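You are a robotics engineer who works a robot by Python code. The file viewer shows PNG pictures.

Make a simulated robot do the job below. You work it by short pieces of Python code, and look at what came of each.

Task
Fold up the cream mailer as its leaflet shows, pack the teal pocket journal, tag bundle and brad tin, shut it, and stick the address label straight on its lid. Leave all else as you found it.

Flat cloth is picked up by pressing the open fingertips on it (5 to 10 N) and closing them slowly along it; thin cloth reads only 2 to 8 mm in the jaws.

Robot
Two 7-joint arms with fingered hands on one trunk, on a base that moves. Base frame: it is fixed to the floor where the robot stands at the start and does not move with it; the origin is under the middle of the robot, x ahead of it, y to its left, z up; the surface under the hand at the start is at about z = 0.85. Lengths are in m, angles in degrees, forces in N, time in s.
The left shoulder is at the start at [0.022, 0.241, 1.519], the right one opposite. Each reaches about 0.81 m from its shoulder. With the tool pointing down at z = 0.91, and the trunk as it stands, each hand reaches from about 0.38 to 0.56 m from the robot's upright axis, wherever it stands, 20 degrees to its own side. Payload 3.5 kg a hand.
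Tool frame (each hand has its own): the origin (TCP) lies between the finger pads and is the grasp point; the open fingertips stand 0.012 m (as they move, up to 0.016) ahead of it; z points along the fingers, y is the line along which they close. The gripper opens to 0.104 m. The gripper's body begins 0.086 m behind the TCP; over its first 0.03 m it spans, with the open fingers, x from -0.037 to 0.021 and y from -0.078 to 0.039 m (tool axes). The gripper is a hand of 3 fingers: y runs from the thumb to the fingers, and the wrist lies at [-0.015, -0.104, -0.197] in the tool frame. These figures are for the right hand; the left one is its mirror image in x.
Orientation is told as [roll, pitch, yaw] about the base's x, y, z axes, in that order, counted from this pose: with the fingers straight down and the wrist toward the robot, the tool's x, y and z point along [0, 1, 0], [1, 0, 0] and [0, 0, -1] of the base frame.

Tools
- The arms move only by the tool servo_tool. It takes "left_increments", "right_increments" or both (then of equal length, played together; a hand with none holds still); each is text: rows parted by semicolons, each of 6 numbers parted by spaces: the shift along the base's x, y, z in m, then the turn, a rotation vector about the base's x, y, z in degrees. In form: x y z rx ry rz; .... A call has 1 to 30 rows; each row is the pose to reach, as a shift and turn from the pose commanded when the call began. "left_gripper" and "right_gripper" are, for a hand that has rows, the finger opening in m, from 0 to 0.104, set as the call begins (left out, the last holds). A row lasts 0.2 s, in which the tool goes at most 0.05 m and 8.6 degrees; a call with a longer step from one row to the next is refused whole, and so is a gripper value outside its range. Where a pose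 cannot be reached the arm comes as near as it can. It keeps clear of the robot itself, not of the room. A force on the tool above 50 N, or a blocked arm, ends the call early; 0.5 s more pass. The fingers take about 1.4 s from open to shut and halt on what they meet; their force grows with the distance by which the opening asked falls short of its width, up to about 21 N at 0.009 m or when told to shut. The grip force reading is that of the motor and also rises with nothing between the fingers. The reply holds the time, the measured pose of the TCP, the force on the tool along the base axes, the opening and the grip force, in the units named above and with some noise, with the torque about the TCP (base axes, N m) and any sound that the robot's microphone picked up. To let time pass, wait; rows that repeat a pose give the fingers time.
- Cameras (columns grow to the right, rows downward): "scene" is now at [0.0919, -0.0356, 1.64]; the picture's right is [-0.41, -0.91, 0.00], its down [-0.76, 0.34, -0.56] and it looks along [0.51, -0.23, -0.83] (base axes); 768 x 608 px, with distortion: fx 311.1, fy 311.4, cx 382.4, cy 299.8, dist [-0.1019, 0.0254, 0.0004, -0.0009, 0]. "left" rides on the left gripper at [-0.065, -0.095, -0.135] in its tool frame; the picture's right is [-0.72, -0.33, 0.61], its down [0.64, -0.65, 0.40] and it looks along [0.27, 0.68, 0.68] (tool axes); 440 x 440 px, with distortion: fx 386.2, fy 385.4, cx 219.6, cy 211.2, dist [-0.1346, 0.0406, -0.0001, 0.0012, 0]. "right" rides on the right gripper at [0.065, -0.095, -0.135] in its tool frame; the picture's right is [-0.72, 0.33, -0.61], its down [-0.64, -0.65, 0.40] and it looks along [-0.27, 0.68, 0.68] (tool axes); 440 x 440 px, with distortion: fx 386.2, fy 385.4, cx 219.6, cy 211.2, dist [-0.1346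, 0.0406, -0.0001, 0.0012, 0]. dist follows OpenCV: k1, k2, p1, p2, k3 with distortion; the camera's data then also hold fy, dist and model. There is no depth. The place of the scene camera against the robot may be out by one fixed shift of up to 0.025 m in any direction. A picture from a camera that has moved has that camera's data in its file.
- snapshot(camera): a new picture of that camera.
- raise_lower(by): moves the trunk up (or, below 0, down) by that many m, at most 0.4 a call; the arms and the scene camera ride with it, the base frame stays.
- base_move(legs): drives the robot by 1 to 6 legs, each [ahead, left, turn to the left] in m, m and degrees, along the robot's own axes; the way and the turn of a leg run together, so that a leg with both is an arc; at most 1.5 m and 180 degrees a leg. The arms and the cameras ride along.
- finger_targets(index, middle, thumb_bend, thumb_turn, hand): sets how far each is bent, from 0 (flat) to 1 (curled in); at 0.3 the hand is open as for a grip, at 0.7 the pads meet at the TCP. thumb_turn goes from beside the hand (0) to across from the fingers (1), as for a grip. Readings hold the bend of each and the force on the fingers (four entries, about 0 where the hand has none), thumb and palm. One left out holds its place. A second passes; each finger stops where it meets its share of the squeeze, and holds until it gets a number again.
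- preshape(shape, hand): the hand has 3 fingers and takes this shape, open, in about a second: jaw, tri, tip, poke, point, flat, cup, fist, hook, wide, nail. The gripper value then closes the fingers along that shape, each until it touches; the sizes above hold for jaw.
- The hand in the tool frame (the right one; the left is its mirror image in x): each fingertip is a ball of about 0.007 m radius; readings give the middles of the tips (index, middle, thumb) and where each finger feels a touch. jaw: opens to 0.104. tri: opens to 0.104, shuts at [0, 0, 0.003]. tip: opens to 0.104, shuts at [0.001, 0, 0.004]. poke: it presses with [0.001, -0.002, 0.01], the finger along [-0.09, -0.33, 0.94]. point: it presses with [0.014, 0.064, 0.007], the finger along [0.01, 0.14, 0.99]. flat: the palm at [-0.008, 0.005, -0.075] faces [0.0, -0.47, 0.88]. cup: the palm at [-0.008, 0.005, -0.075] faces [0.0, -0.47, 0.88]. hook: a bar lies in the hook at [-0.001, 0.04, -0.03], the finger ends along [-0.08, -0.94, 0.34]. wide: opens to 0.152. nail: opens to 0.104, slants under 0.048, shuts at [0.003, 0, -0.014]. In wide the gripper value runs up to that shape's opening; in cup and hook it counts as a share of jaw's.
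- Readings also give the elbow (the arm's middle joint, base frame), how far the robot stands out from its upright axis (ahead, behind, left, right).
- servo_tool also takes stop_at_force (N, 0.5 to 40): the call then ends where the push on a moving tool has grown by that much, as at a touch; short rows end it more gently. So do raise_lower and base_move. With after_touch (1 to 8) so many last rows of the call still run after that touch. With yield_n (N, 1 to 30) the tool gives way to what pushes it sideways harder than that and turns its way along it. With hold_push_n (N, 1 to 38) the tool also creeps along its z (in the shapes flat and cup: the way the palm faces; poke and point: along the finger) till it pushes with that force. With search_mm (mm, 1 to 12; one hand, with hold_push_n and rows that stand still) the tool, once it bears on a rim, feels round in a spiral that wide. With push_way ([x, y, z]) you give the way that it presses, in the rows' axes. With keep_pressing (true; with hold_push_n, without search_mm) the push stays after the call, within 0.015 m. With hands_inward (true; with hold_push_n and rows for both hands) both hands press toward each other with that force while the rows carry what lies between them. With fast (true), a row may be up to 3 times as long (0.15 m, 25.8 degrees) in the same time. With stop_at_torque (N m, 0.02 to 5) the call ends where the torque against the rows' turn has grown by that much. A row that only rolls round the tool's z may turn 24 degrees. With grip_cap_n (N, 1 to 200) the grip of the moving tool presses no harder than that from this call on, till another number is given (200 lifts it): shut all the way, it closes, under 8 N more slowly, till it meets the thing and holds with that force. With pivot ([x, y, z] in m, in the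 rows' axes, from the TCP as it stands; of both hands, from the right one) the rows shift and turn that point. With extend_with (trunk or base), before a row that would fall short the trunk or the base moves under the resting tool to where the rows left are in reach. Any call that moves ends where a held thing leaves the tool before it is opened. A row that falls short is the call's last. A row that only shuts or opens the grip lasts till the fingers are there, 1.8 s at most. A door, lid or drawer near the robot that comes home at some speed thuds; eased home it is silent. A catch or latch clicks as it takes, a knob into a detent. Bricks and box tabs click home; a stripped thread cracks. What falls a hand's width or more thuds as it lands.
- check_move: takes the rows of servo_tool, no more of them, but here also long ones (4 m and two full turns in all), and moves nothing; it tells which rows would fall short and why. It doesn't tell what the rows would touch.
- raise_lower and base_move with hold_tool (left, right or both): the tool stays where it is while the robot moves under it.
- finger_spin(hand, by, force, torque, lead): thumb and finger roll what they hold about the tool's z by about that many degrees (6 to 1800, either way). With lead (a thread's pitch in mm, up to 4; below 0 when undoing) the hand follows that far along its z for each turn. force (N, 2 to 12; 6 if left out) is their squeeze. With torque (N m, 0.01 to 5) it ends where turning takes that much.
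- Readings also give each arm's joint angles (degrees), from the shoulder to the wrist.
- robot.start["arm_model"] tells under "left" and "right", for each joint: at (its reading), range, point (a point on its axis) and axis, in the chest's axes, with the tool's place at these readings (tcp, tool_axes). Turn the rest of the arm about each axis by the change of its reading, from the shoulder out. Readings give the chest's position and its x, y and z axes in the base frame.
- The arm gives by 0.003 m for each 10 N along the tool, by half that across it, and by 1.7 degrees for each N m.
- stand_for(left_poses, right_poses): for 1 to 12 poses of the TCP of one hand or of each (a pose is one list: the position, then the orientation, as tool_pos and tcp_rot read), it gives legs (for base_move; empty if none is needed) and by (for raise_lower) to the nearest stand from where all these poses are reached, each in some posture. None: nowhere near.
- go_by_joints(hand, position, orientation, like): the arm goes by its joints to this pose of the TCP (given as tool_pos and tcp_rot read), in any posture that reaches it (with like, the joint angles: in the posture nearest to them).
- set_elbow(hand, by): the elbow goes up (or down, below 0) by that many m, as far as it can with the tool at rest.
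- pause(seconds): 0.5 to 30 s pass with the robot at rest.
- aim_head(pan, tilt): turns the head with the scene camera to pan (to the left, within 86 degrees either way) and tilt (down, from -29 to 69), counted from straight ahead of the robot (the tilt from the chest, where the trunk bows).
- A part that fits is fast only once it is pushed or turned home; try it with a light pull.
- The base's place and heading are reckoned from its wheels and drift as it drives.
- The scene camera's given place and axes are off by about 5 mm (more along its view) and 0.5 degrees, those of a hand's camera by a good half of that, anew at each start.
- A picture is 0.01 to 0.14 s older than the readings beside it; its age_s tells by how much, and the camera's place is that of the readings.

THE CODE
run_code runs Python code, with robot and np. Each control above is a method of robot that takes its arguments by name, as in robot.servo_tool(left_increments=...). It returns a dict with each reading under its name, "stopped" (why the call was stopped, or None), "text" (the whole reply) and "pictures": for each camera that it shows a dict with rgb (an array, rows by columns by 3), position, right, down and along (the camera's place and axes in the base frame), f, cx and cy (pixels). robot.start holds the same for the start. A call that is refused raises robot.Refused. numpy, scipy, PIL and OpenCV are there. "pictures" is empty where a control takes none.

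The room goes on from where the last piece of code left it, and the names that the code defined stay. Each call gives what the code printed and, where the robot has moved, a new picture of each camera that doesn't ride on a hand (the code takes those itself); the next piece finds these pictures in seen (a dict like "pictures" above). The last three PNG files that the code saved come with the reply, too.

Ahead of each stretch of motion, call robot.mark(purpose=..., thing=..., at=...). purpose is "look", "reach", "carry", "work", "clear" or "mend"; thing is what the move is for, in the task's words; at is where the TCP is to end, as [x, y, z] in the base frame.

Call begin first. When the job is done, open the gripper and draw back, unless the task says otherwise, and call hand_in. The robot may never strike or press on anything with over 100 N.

Request:
begin()

```text
The code runs in /workdir/runs/start0.
t: 0.0
left_tool_pos: [0.2816, -0.0354, 1.0425]
left_tcp_rot: [-0.1, 0.0, 0.0]
left_wrist_force: [-0.3, -0.2, -0.2]
left_ft_torque: [0.01, -0.05, -0.04]
left_width: 0.1039
left_grasp_force: 0.0
left_shape: jaw
left_bend: [0.3, 0.3, 0.3, 0.97]
left_finger forces: [0.0, 0.0, 0.0, 0.0, 0.0, 0.0]
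left_fingertips: [[-0.0063, 0.0581, 0.0025], [0.0111, 0.0584, 0.0041], [-0.0002, -0.0595, 0.0019]]
left_joint angles: [1.2, 1.5, -60.6, 101.4, -30.5, -81.8, 60.3]
left_elbow: [0.0411, 0.224, 1.2169]
right_tool_pos: [0.3466, -0.4252, 1.0798]
right_tcp_rot: [-0.1, -0.1, 0.1]
right_wrist_force: [0.2, -0.2, -1.4]
right_ft_torque: [0.01, 0.0, -0.01]
right_width: 0.1038
right_grasp_force: 0.0
right_shape: jaw
right_bend: [0.3, 0.3, 0.3, 0.97]
right_finger forces: [0.0, 0.0, 0.1, 0.0, 0.0, 0.0]
right_fingertips: [[0.0057, 0.0577, 0.0026], [-0.0102, 0.0591, 0.0039], [0.0005, -0.0588, 0.0019]]
right_joint angles: [-23.7, 50.3, 5.1, 109.2, 38.4, -46.5, 15.9]
right_elbow: [-0.0301, -0.4736, 1.3323]
trunk travel left (down, up): [-0.613, 0.141]
robot x, y, heading: [-0.0011, 0.0001, 0.1]
stands out: [0.423, 0.24, 0.305, 0.545]
chest position: [0.0014, 0.0001, 1.5188]
chest axes: [[1.0, 0.0, -0.0044], [0.0, 1.0, 0.0], [0.0044, 0.0, 1.0]]
head pan, tilt: [-24.1, 55.8]
at 0 s; pictures: scene
```

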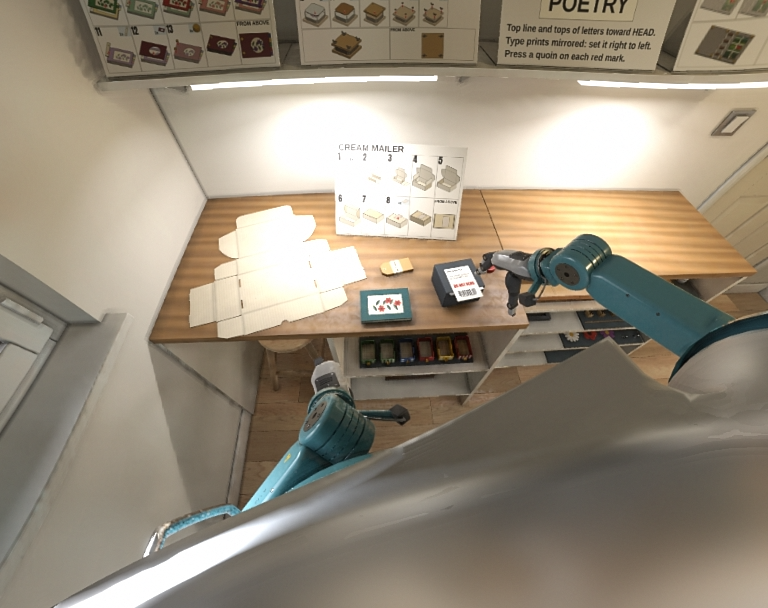

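```python
from PIL import Image
import cv2, json
print(robot.start.keys())
p=robot.start['pictures']['scene']
print({k:v for k,v in p.items() if k!='rgb'})
im=Image.fromarray(p['rgb'])
im.crop((320,130,480,250)).resize((1280,960),Image.LANCZOS).save('a.png')
im.crop((170,190,400,350)).resize((1380,960),Image.LANCZOS).save('b.png')
im.crop((340,230,560,350)).resize((1320,720),Image.LANCZOS).save('c.png')
print(robot.start['arm_model'])
print([m for m in dir(robot) if not m.startswith('_')])
```

```text
dict_keys(['stopped', 'text', 't', 'left_tool_pos', 'left_tcp_rot', 'left_wrist_force', 'left_ft_torque', 'left_width', 'left_grasp_force', 'left_shape', 'left_bend', 'left_finger forces', 'left_fingertips', 'left_joint angles', 'left_elbow', 'right_tool_pos', 'right_tcp_rot', 'right_wrist_force', 'right_ft_torque', 'right_width', 'right_grasp_force', 'right_shape', 'right_bend', 'right_finger forces', 'right_fingertips', 'right_joint angles', 'right_elbow', 'trunk travel left (down, up)', 'robot x, y, heading', 'stands out', 'chest position', 'chest axes', 'head pan, tilt', 'pictures', 'arm_model'])
{'position': array([ 0.0919, -0.0356,  1.64  ]), 'right': array([-0.4075, -0.9132,  0.    ]), 'down': array([-0.755 ,  0.3369, -0.5625]), 'along': array([ 0.5137, -0.2293, -0.8268]), 'f': 311.1, 'cx': 382.4, 'cy': 299.8, 'fy': 311.4, 'dist': array([-0.1019,  0.0254,  0.0004, -0.0009,  0.    ]), 'model': 'radial', 'age_s': 0.102}
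{'left': {'at': [1.21, 1.54, -60.63, 101.36, -30.48, -81.81, 60.25], 'range': [[-66.0, 170.0], [-23.0, 147.0], [-147.0, 147.0], [2.0, 144.0], [-164.0, 164.0], [-115.0, 115.0], [-172.0, 172.0]], 'point': [[0.02, 0.1735, 0.0], [0.02, 0.2405, 0.0], [0.0219, 0.243, -0.0904], [0.0405, 0.2236, -0.3018], [0.0864, 0.1429, -0.3136], [0.1767, -0.0198, -0.2788], [0.21, -0.0198, -0.3226]], 'axis': [[0.0, -1.0, 0.0], [0.9998, 0.0, 0.0212], [-0.0212, -0.027, 0.9994], [-0.871, -0.4903, -0.0317], [-0.4771, 0.8594, -0.184], [-0.6911, -0.4962, -0.5256], [-0.6054, 0.0001, 0.7959]], 'slides': [False, False, False, False, False, False, False], 'tcp': [0.282, -0.0349, -0.4756], 'tool_axes': [[0.0001, 1.0, -0.0001], [1.0, -0.0001, 0.0045], [0.0045, -0.0001, -1.0]]}, 'right': {'at': [-23.67, 50.31, 5.1, 109.21, 38.36, -46.49, 15.91], 'range': [[-66.0, 170.0], [-23.0, 147.0], [-147.0, 147.0], [2.0, 144.0], [-164.0, 164.0], [-115.0, 115.0], [-172.0, 172.0]], 'point': [[0.02, -0.1735, 0.0], [0.02, -0.2405, 0.0], [-0.0032, -0.3102, -0.0529], [-0.0303, -0.4742, -0.1861], [0.0582, -0.4779, -0.2164], [0.2421, -0.4401, -0.2402], [0.2754, -0.4401, -0.284]], 'axis': [[0.0, -1.0, 0.0], [-0.9159, 0.0, 0.4014], [-0.2563, -0.7695, -0.5849], [0.2263, -0.6361, 0.7377], [0.9717, 0.1996, -0.126], [0.2191, -0.9613, 0.1668], [0.6053, -0.0002, -0.796]], 'slides': [False, False, False, False, False, False, False], 'tcp': [0.3474, -0.4251, -0.437], 'tool_axes': [[-0.0009, 1.0, -0.0009], [1.0, 0.0009, 0.0044], [0.0044, -0.0009, -1.0]]}}
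['Refused', 'start']
at 0 s; pictures: a.png, b.png, c.png
```

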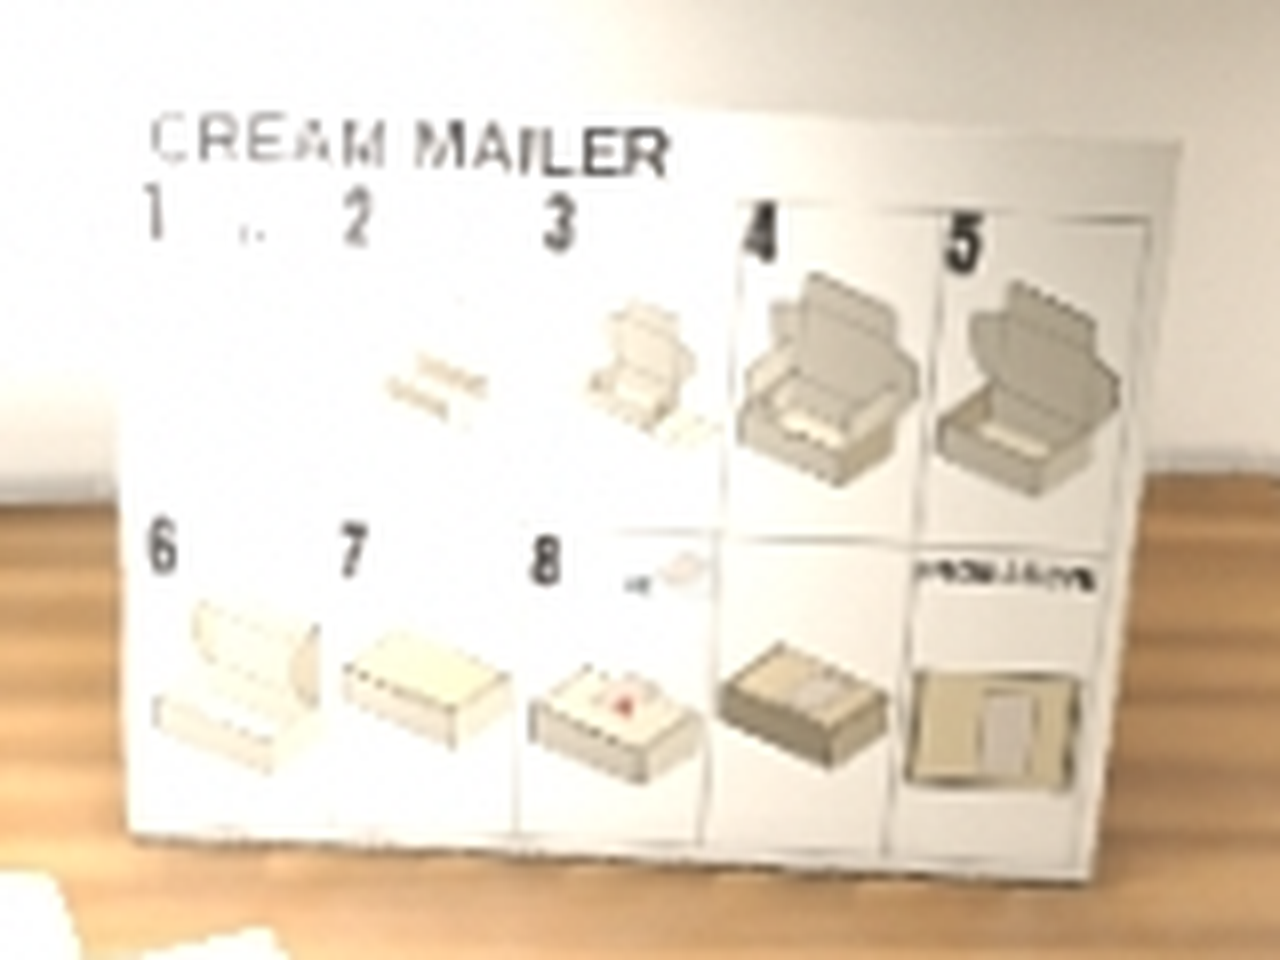

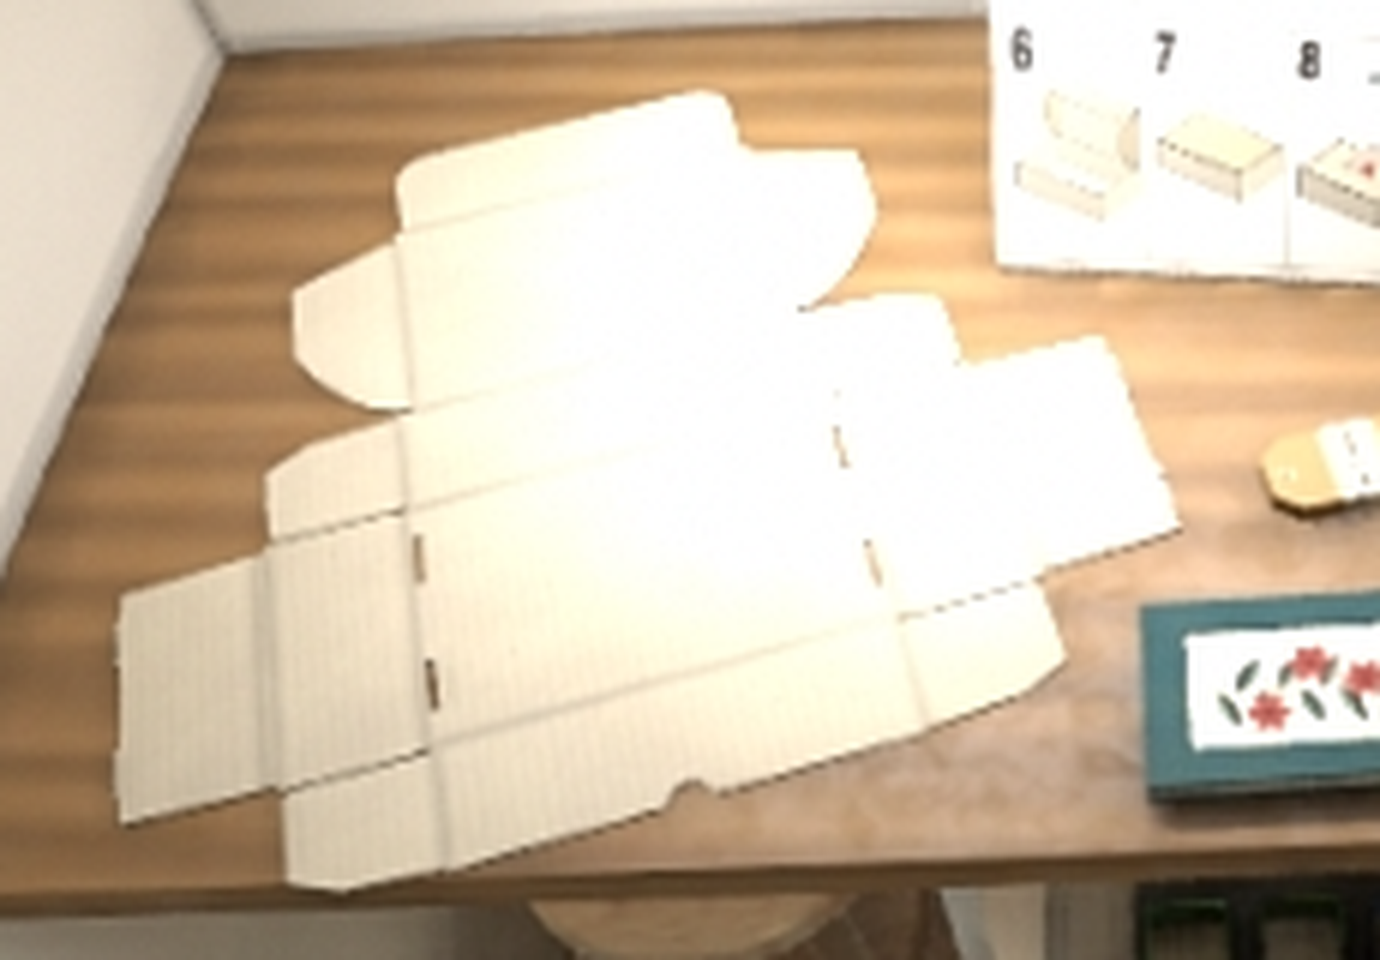

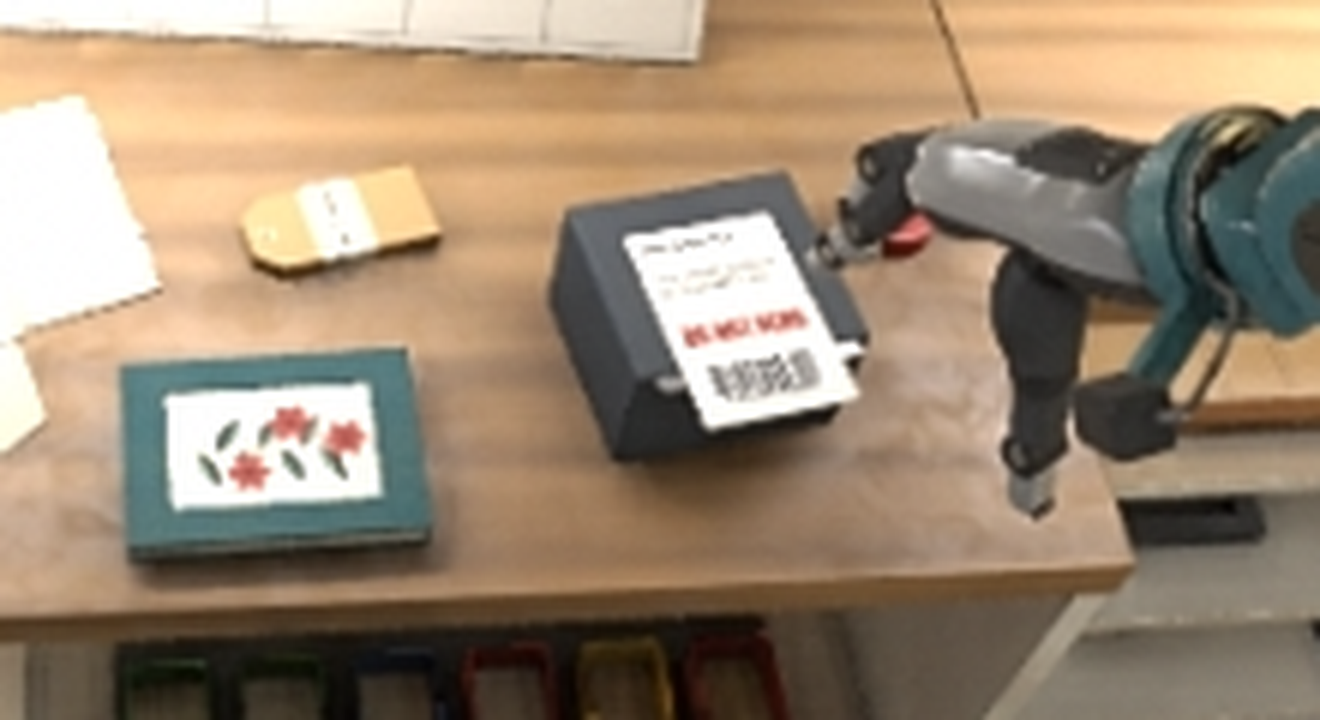

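```python
def snap(c):
    r=robot.snapshot(camera=c)
    return r['pictures'][c] if 'pictures' in r else r
def Kof(p): return np.array([[p['f'],0,p['cx']],[0,p.get('fy',p['f']),p['cy']],[0,0,1.]])
def Rof(p): return np.array([p['right'],p['down'],p['along']],float)
def proj(p,P):
    P=np.atleast_2d(np.array(P,float)); c=(P-p['position'])@Rof(p).T
    x=c[:,0]/c[:,2]; y=c[:,1]/c[:,2]; k1,k2,p1,p2,k3=p['dist']; r2=x*x+y*y
    d=1+k1*r2+k2*r2*r2+k3*r2**3
    xd=x*d+2*p1*x*y+p2*(r2+2*x*x); yd=y*d+p1*(r2+2*y*y)+2*p2*x*y
    uv=np.stack([p['f']*xd+p['cx'],p.get('fy',p['f'])*yd+p['cy']],1)
    uv[c[:,2]<0.01]=-1e4
    return uv
def ray(p,u,v):
    q=cv2.undistortPointsIter(np.array([[[u,v]]],float),Kof(p),np.array(p['dist'],float),None,None,(3,100,1e-9))[0,0]
    d=Rof(p).T@np.array([q[0],q[1],1.]); return d/np.linalg.norm(d)
def hit(p,u,v,z):
    d=ray(p,u,v); return p['position']+d*(z-p['position'][2])/d[2]
def tri(obs):
    A=np.zeros((3,3));b=np.zeros(3)
    for p,u,v in obs:
        d=ray(p,u,v);M=np.eye(3)-np.outer(d,d);A+=M;b+=M@p['position']
    X=np.linalg.solve(A,b)
    return X,[float(np.linalg.norm(np.cross(X-p['position'],ray(p,u,v)))) for p,u,v in obs]
def topview(p,z,x0,x1,y0,y1,res=0.001,grid=0.05):
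    xs=np.arange(x1,x0,-res); ys=np.arange(y1,y0,-res)
    X,Y=np.meshgrid(xs,ys,indexing='ij')
    uv=proj(p,np.stack([X.ravel(),Y.ravel(),np.full(X.size,z)],1)).astype(np.float32)
    o=cv2.remap(p['rgb'],uv[:,0].reshape(X.shape),uv[:,1].reshape(X.shape),cv2.INTER_CUBIC)
    o=np.ascontiguousarray(o)
    if grid:
        for gx in np.arange(np.ceil(x0/grid)*grid,x1,grid):
            r=int(round((x1-gx)/res)); cv2.line(o,(0,r),(12,r),(0,0,255),1); cv2.putText(o,'%.2f'%gx,(14,r+4),0,0.4,(0,0,255),1)
            for gy in np.arange(np.ceil(y0/grid)*grid,y1,grid):
                c=int(round((y1-gy)/res)); cv2.drawMarker(o,(c,r),(0,0,255),cv2.MARKER_CROSS,5,1)
        for gy in np.arange(np.ceil(y0/grid)*grid,y1,grid):
            c=int(round((y1-gy)/res)); cv2.putText(o,'%.2f'%gy,(c-14,12),0,0.4,(0,0,255),1)
    return o
def save(a,n,s=1):
    i=Image.fromarray(a)
    if s!=1: i=i.resize((int(i.width*s),int(i.height*s)),Image.LANCZOS)
    i.save(n)
S0=p
L0=snap('left');R0=snap('right')
save(np.hstack([L0['rgb'],R0['rgb']]),'a.png',2)
save(topview(S0,0.85,0.1,1.15,-0.8,0.6,0.001),'b.png')
```

```text
at 0 s; pictures: a.png, b.png
```

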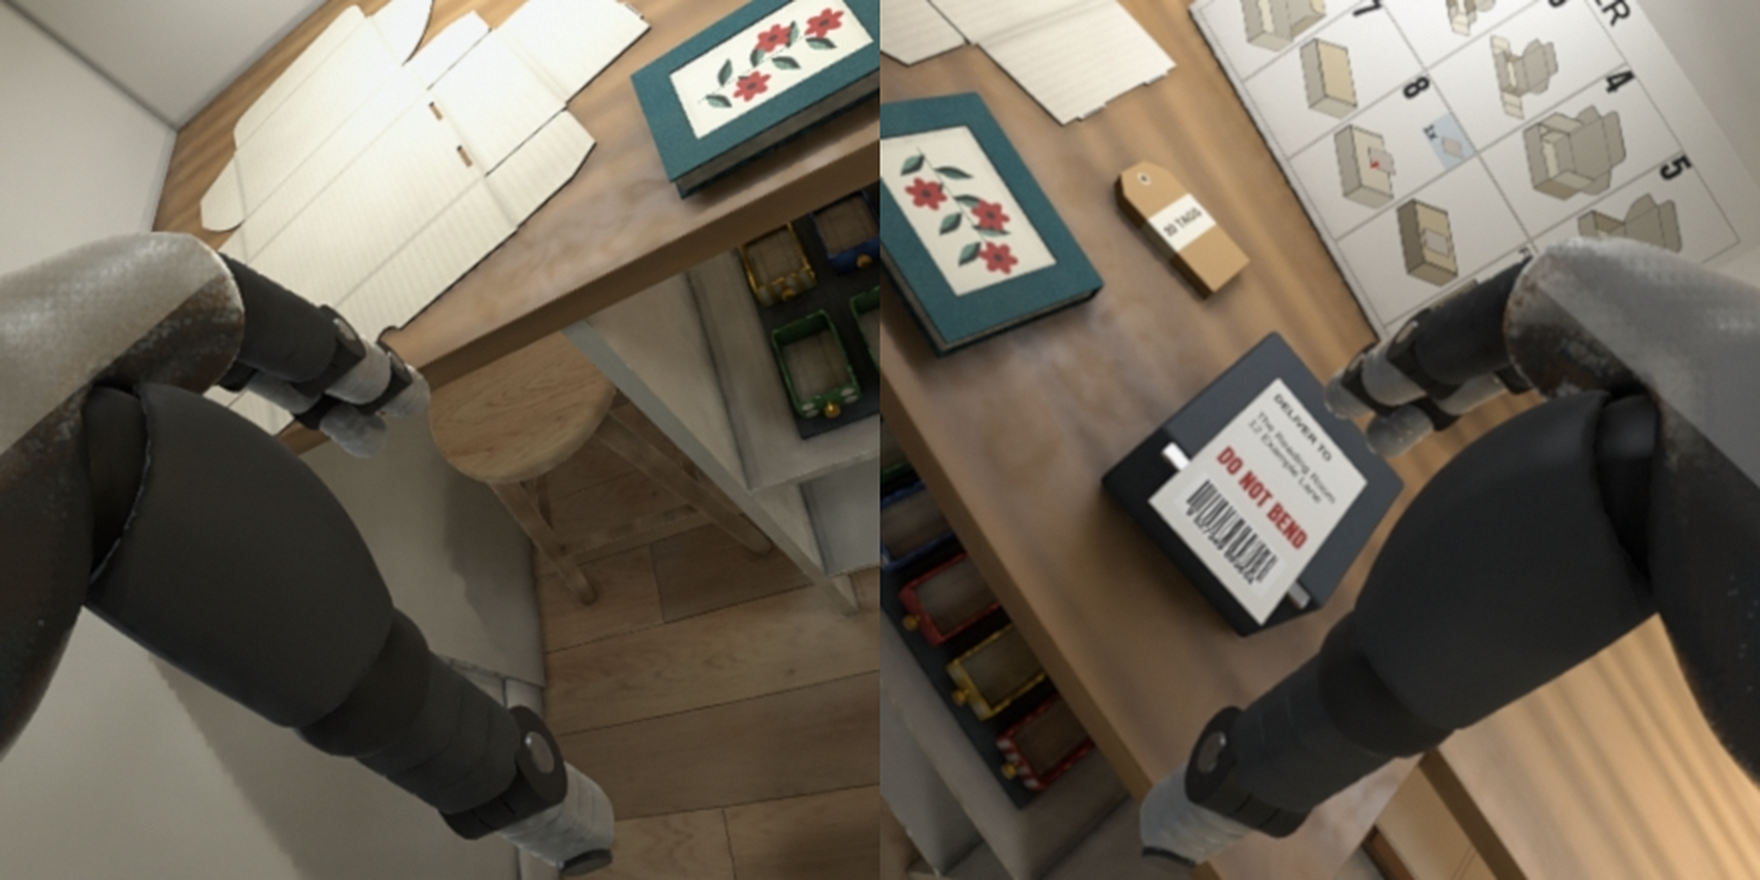

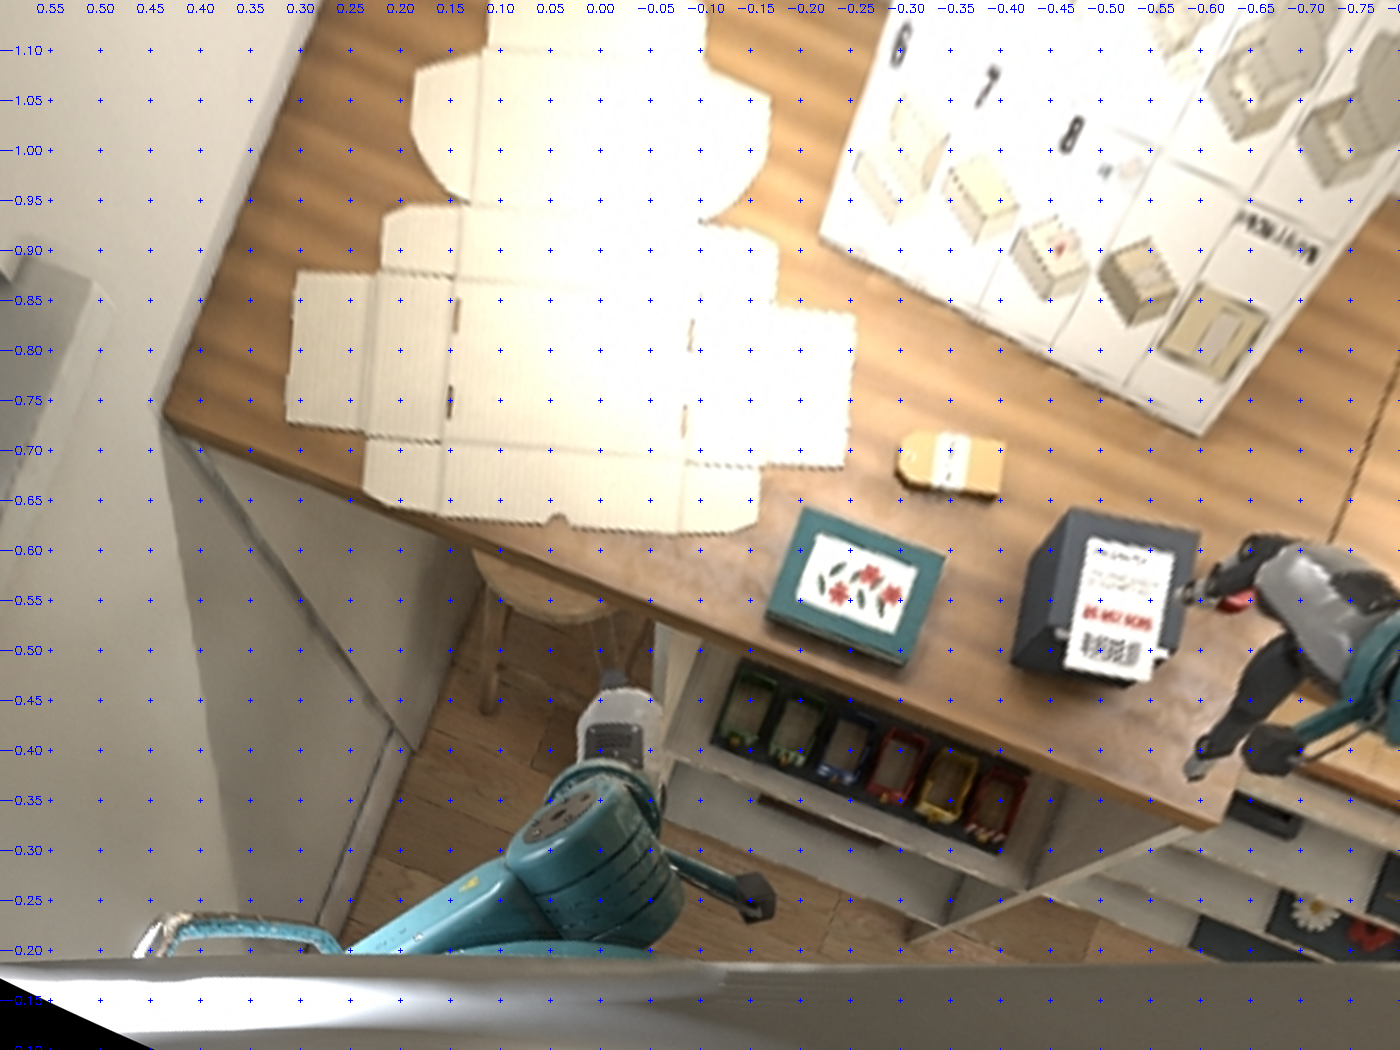

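```python
save(topview(L0,0.85,0.45,1.2,-0.4,0.4,0.001),'a.png')
save(topview(R0,0.85,0.35,1.0,-0.75,-0.05,0.0007),'b.png')
im=Image.fromarray(R0['rgb']).rotate(58,Image.BICUBIC,center=(290,80),expand=False,translate=(-60,120))
im.crop((80,60,400,340)).resize((1280,1120),Image.LANCZOS).save('c.png')
print(L0['position'],R0['position'])
```

```text
[ 0.186  -0.0994  1.176 ] [ 0.2544 -0.3596  1.2154]
at 0 s; pictures: a.png, b.png, c.png
```

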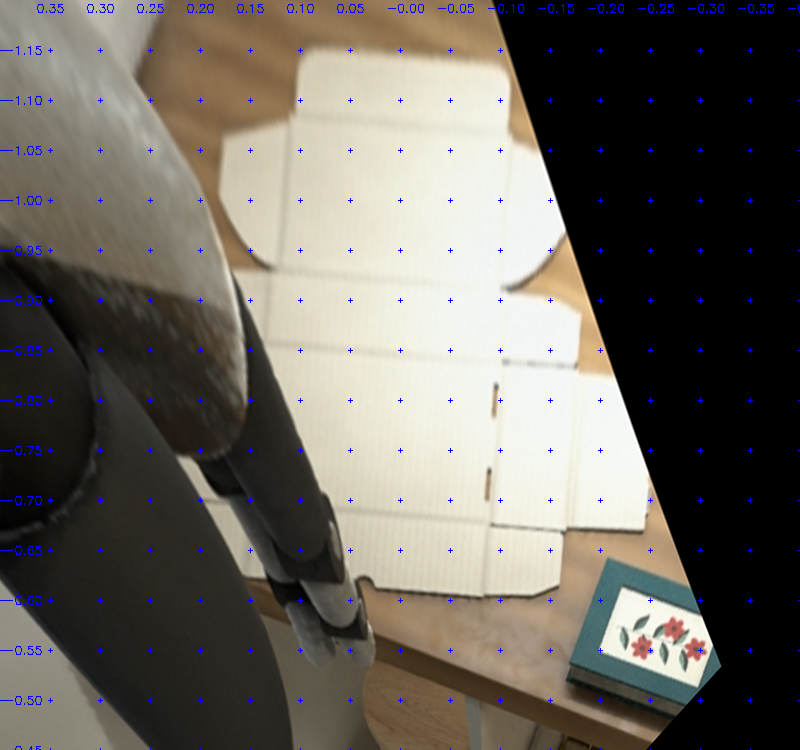

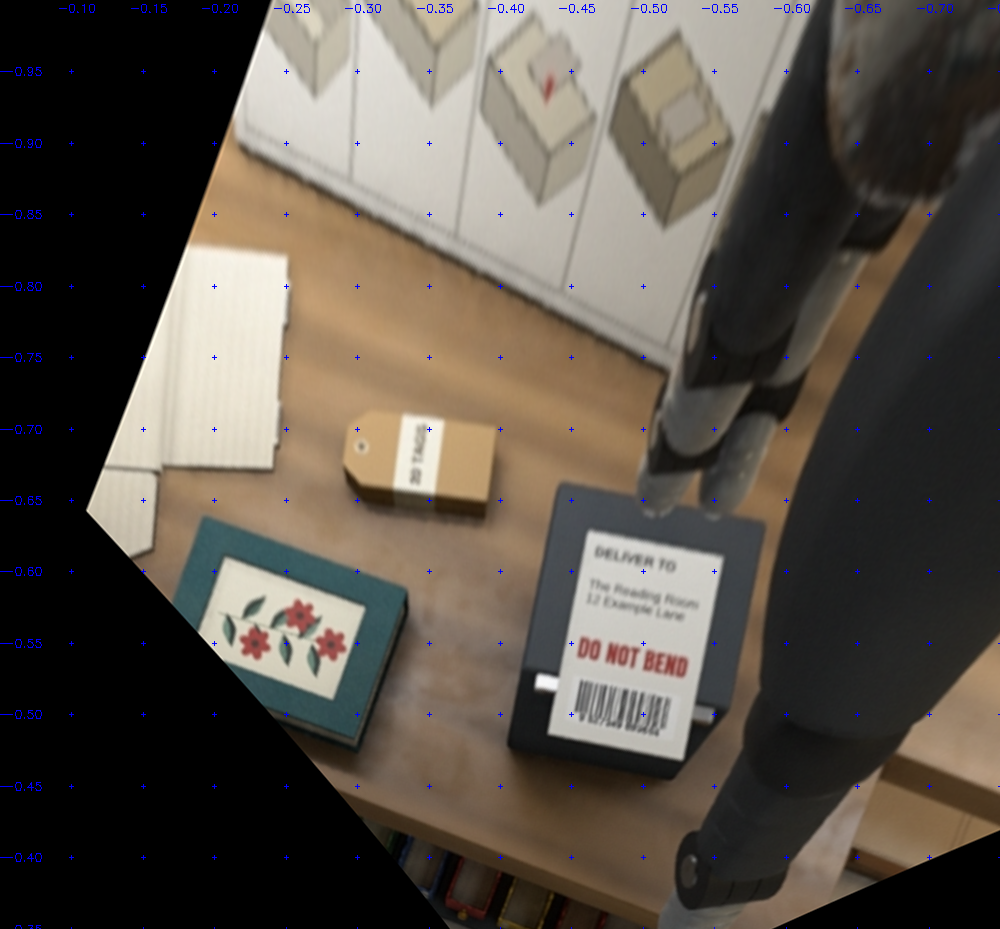

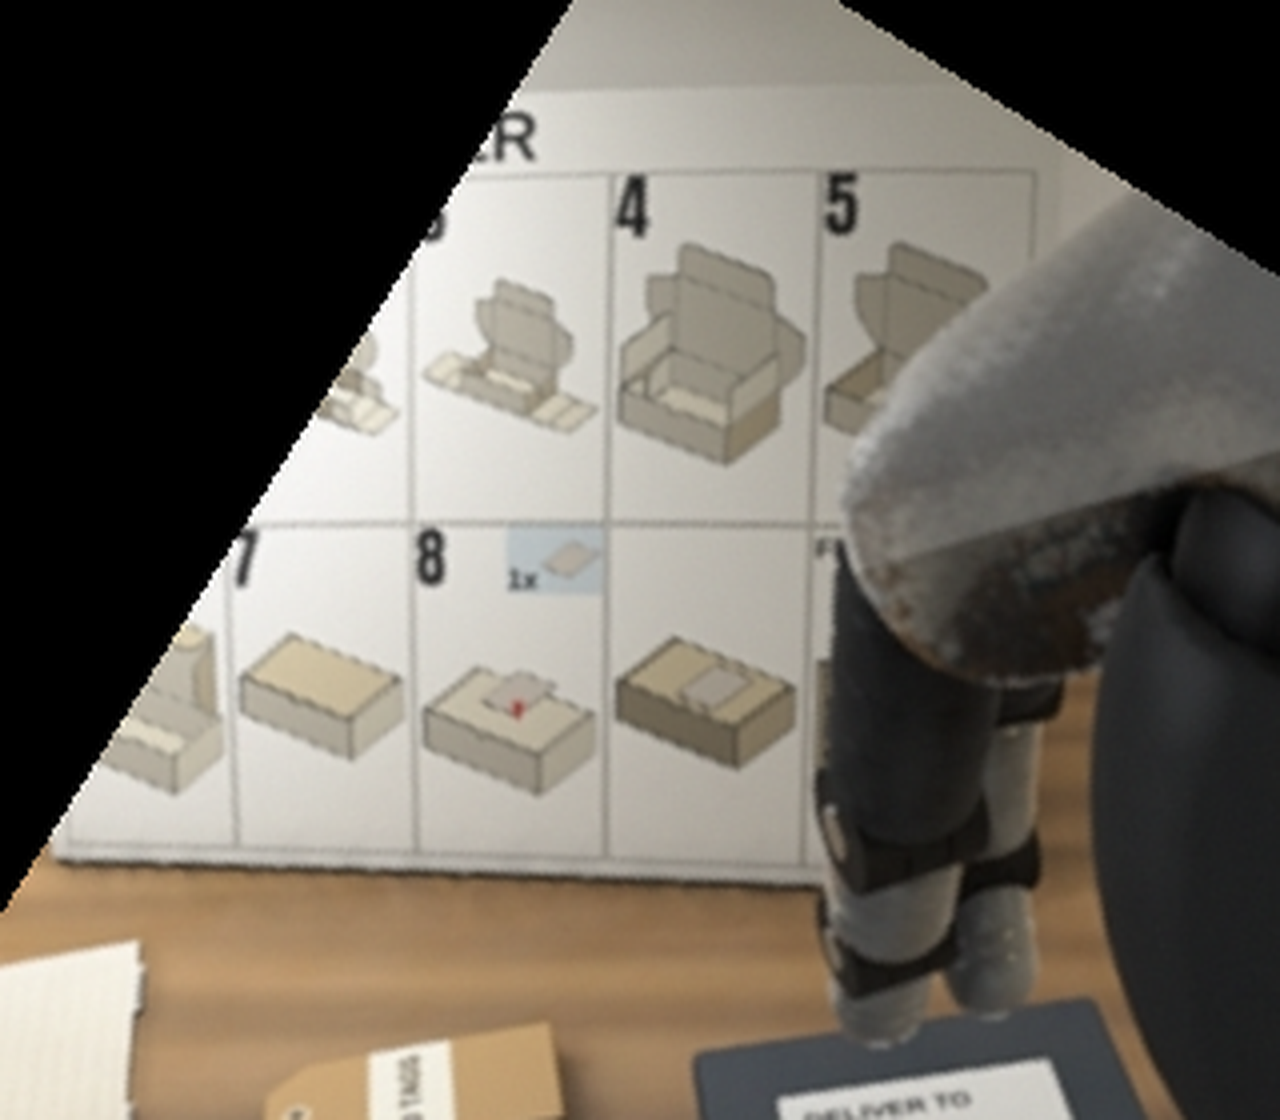

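```python
for lp,rp in [([[0.75,0.1,0.86,0,0,0]],[[0.75,-0.1,0.86,0,0,0]]),
              ([[0.9,0.1,0.86,0,0,0]],[[0.9,-0.1,0.86,0,0,0]]),
              ([[1.0,0.1,0.86,0,0,0]],[[1.0,-0.1,0.86,0,0,0]]),
              ([[1.1,0.1,0.86,0,0,0]],[[1.1,-0.1,0.86,0,0,0]]),
              ([[0.9,0.2,0.86,0,0,0],[0.62,0.1,0.86,0,0,0]],[[0.9,-0.2,0.86,0,0,0],[0.62,0.0,0.86,0,0,0]]),
             ]:
    try:
        r=robot.stand_for(left_poses=lp,right_poses=rp); print(r)
    except Exception as e: print('E',e)
print(robot.check_move(right_increments='0.3 0.3 -0.2 0 0 0'))
```

```text
{'stopped': None, 'text': 'legs: [[0.075, 0.0, 0.0]]\nby: -0.5', 'legs': [[0.075, 0.0, 0.0]], 'by': -0.5, 'pictures': {}}
{'stopped': None, 'text': 'legs: [[0.225, 0.0, 0.0]]\nby: -0.5', 'legs': [[0.225, 0.0, 0.0]], 'by': -0.5, 'pictures': {}}
{'stopped': None, 'text': 'legs: [[0.45, 0.225, 0.0], [0.0, 0.0, -15.0]]\nby: -0.4', 'legs': [[0.45, 0.225, 0.0], [0.0, 0.0, -15.0]], 'by': -0.4, 'pictures': {}}
{'stopped': None, 'text': 'legs: [[0.525, 0.225, 0.0], [0.0, 0.0, -15.0]]\nby: -0.3', 'legs': [[0.525, 0.225, 0.0], [0.0, 0.0, -15.0]], 'by': -0.3, 'pictures': {}}
{'stopped': None, 'text': 'legs: [[0.225, 0.0, 0.0]]\nby: -0.4', 'legs': [[0.225, 0.0, 0.0]], 'by': -0.4, 'pictures': {}}
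{'stopped': None, 'text': 'right hand would fall short: row 1 (row 1: the arm is stretched; short by 0.132 m and 0.0 degrees; the last pose is in reach with the trunk moved by -0.25 m; with extend_with the robot looks for a place from which the rows are in reach)\nright fingertips at the last pose, as now bent (base frame): [[0.705, -0.119, 0.877], [0.706, -0.136, 0.876], [0.588, -0.125, 0.878]]', 'right hand would fall short': 'row 1 (row 1: the arm is stretched; short by 0.132 m and 0.0 degrees; the last pose is in reach with the trunk moved by -0.25 m; with extend_with the robot looks for a place from which the rows are in reach)', 'right fingertips at the last pose, as now bent (base frame)': [[0.705, -0.119, 0.877], [0.706, -0.136, 0.876], [0.588, -0.125, 0.878]], 'pictures': {}}
at 0 s; pictures: scene
```

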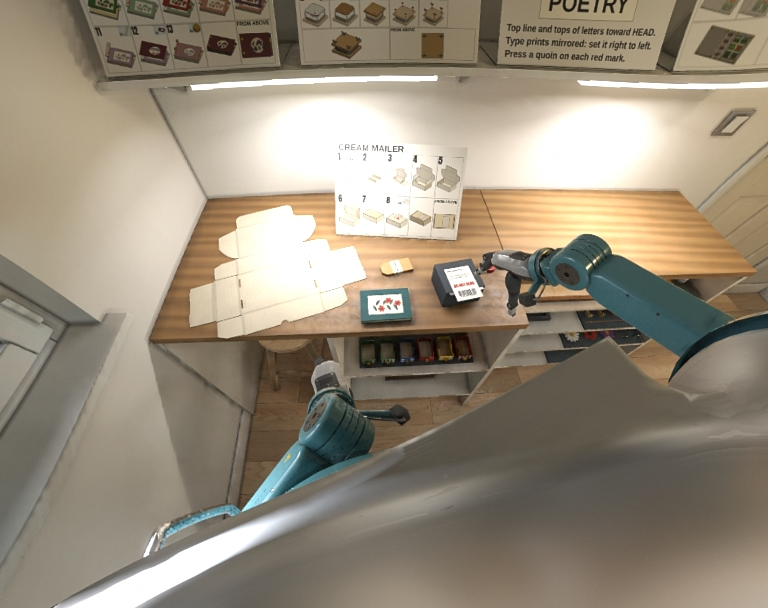

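```python
from scipy.spatial.transform import Rotation as Rot, Slerp
from scipy.optimize import least_squares
AM=robot.start['arm_model']
R_0=np.array([[0,1,0],[1,0,0],[0,0,-1.]])  # columns: tool axes
def rpy2R(r): return Rot.from_euler('xyz',r,degrees=True).as_matrix()@R_0
def R2rpy(R): return Rot.from_matrix(R@R_0.T).as_euler('xyz',degrees=True)
def rv(axis,deg): 
    a=np.array(axis,float); return Rot.from_rotvec(a/np.linalg.norm(a)*np.radians(deg)).as_matrix()
def fk(h,q):
    m=AM[h]; R=np.eye(3); t=np.zeros(3); pts=[]
    for i in range(7):
        a=np.array(m['axis'][i]);p0=np.array(m['point'][i])
        pts.append(R@p0+t)
        Ri=rv(a,q[i]-m['at'][i]); ti=p0-Ri@p0
        t=R@ti+t; R=R@Ri
    return R@np.array(m['tcp'])+t, R@np.array(m['tool_axes']).T, np.array(pts)
def ik(h,P,R,chest,q0,wq=0.0005):
    cp,cR=chest; Pl=cR.T@(np.array(P)-cp); Rl=cR.T@R
    rng=np.array(AM[h]['range'])
    q0=np.clip(q0,rng[:,0]+1.1,rng[:,1]-1.1)
    def f(q):
        p,r,_=fk(h,q)
        return np.concatenate([(p-Pl)*10,Rot.from_matrix(r@Rl.T).as_rotvec()*2,(q-q0)*wq*0.2])
    s=least_squares(f,q0,bounds=(rng[:,0]+1,rng[:,1]-1),max_nfev=80)
    p,r,pts=fk(h,s.x)
    return s.x,np.linalg.norm(p-Pl),np.degrees(Rot.from_matrix(r@Rl.T).magnitude()),(pts@cR.T+cp)
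L1=snap('left');R1=snap('right');S1=snap('scene')
save(L1['rgb'][0:260,60:440],'a.png',4)
save(R1['rgb'][0:200,0:220],'b.png',5)
save(topview(L1,0.853,0.58,0.95,-0.28,0.15,0.0004),'c.png')
```

```text
at 0 s; pictures: a.png, b.png, c.png
```

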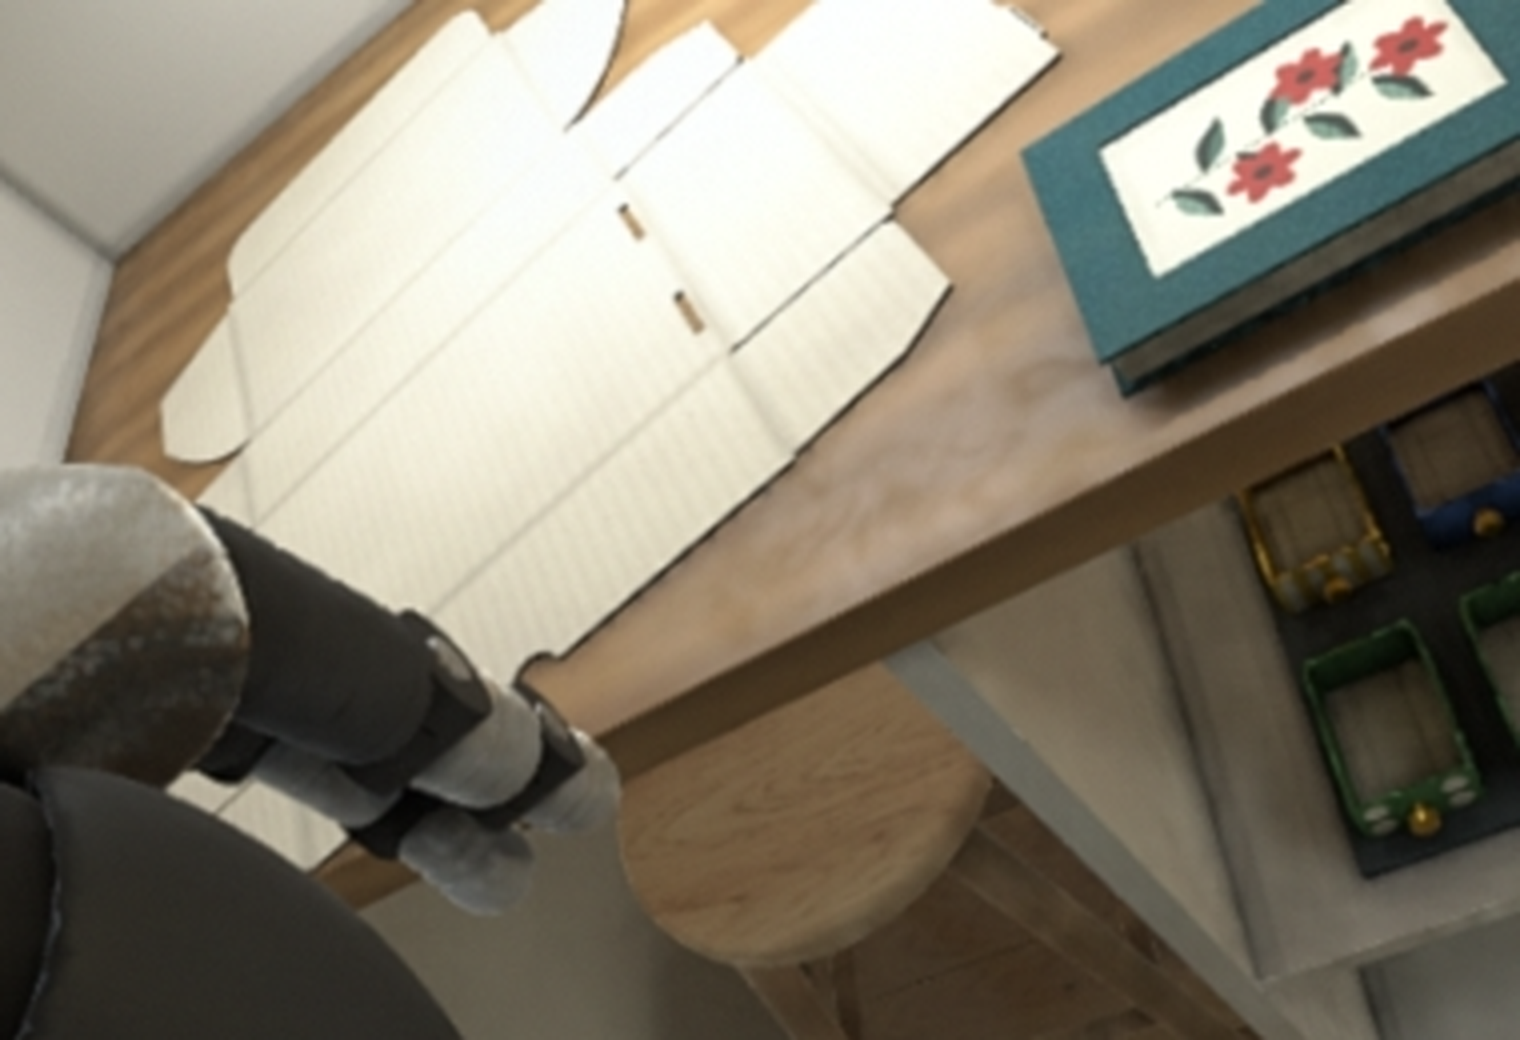

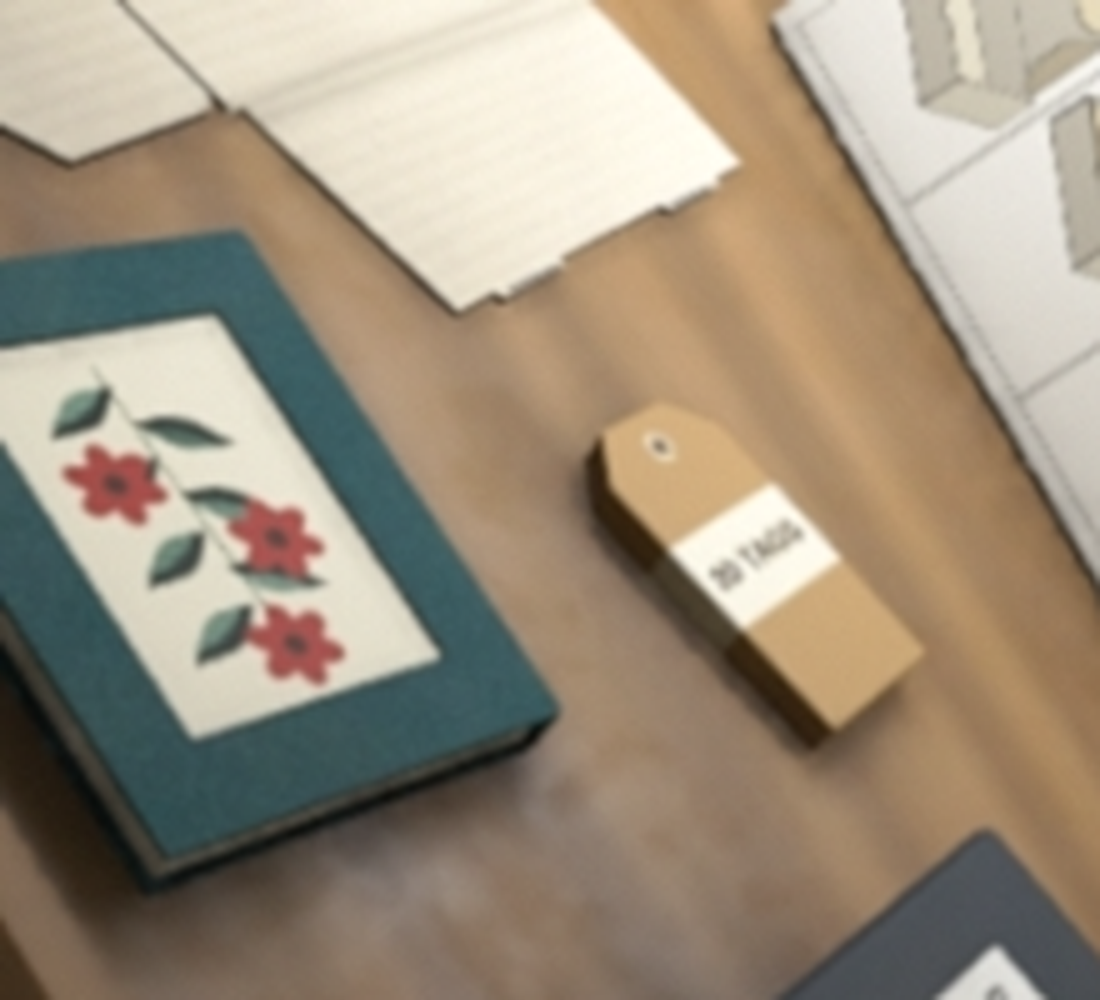

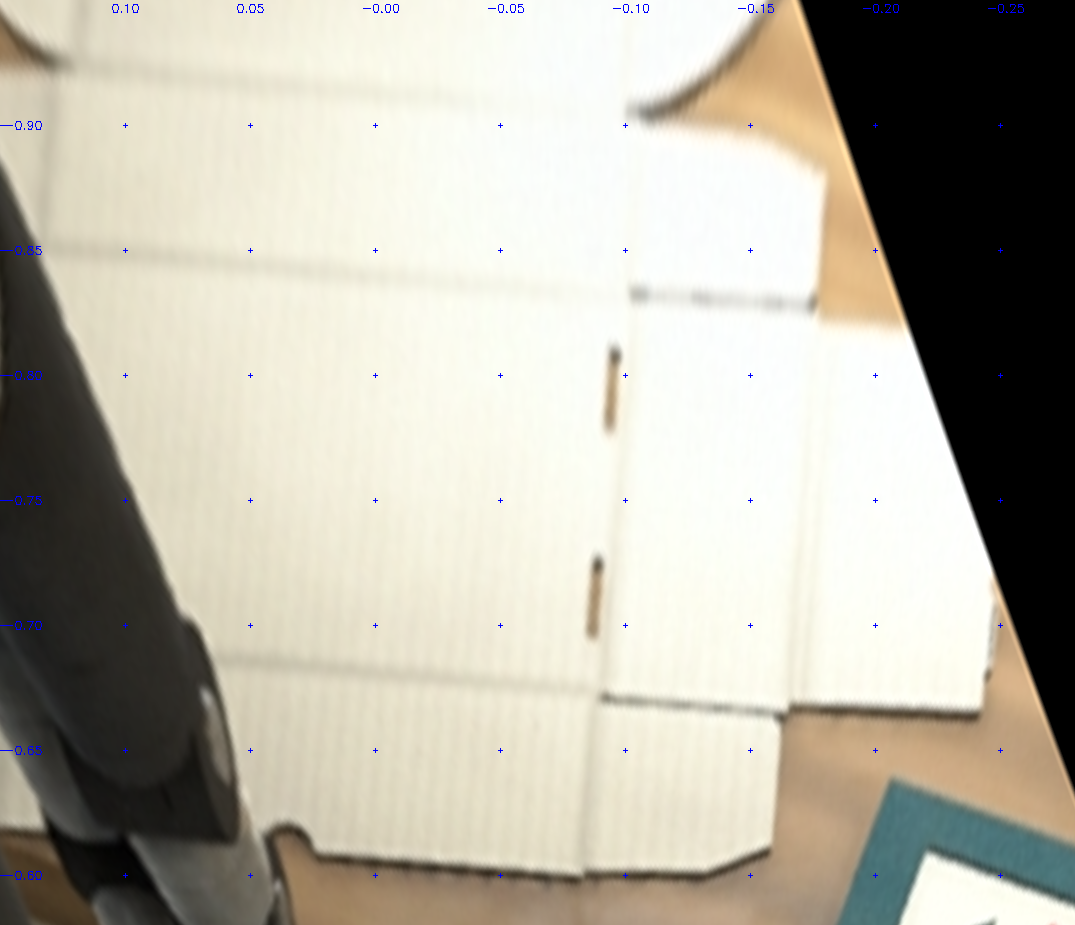

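```python
def un(X,Y,s,ox=0,oy=0): return ((X+.5)/s-.5+ox,(Y+.5)/s-.5+oy)
pairs={'rollfront':((1058,52),(459,311)),'earcorner':((950,285),(72,160)),'earback':((890,216),(215,105)),'rollroot':((893,205),(243,110)),
'jcorner':((1021,153),(245,230)),'jlabel':((1099,150),(218,314)),'jlabel2':((1506,81),(196,741)),'fl1':((1261,173),(115,484)),'fl2':((1311,77),(276,538)),'fl3':((1408,46),(296,643))}
for k,(a,b) in pairs.items():
    X,e=tri([(L1,*un(*a,4,60,0)),(R1,*un(*b,5))]); print(k,X.round(4),np.round(e,4))
# table frame guesses from scene
for n,(u,v) in {'tbl_left_front':(150,339),'tbl_right_front':(528,323),'tbl_left_back':(208,198),'leafL':(335.5,234),'leafR':(457,239.5)}.items():
    print(n,hit(S1,u,v,0.85).round(3))
```

```text
rollfront [ 0.6679 -0.242   0.853 ] [0.0009 0.0009]
earcorner [ 0.6142 -0.1577  0.8517] [0.0012 0.0012]
earback [ 0.6619 -0.1623  0.8547] [0.0005 0.0005]
rollroot [ 0.6692 -0.1662  0.8529] [0.001 0.001]
jcorner [ 0.6201 -0.2013  0.8671] [0.0014 0.0014]
jlabel [ 0.5933 -0.2153  0.8669] [0.0012 0.0012]
jlabel2 [ 0.4977 -0.2873  0.8669] [0.0009 0.0009]
fl1 [ 0.5358 -0.2343  0.8659] [0.0009 0.0009]
fl2 [ 0.5522 -0.2652  0.867 ] [0.0018 0.0018]
fl3 [ 0.5341 -0.2854  0.8667] [0.0014 0.0014]
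tbl_left_front [0.736 0.434 0.85 ]
tbl_right_front [ 0.329 -0.618  0.85 ]
tbl_left_back [1.347 0.2   0.85 ]
leafL [ 0.914 -0.217  0.85 ]
leafR [ 0.712 -0.605  0.85 ]
at 0 s; pictures: none, as the robot has not moved
```

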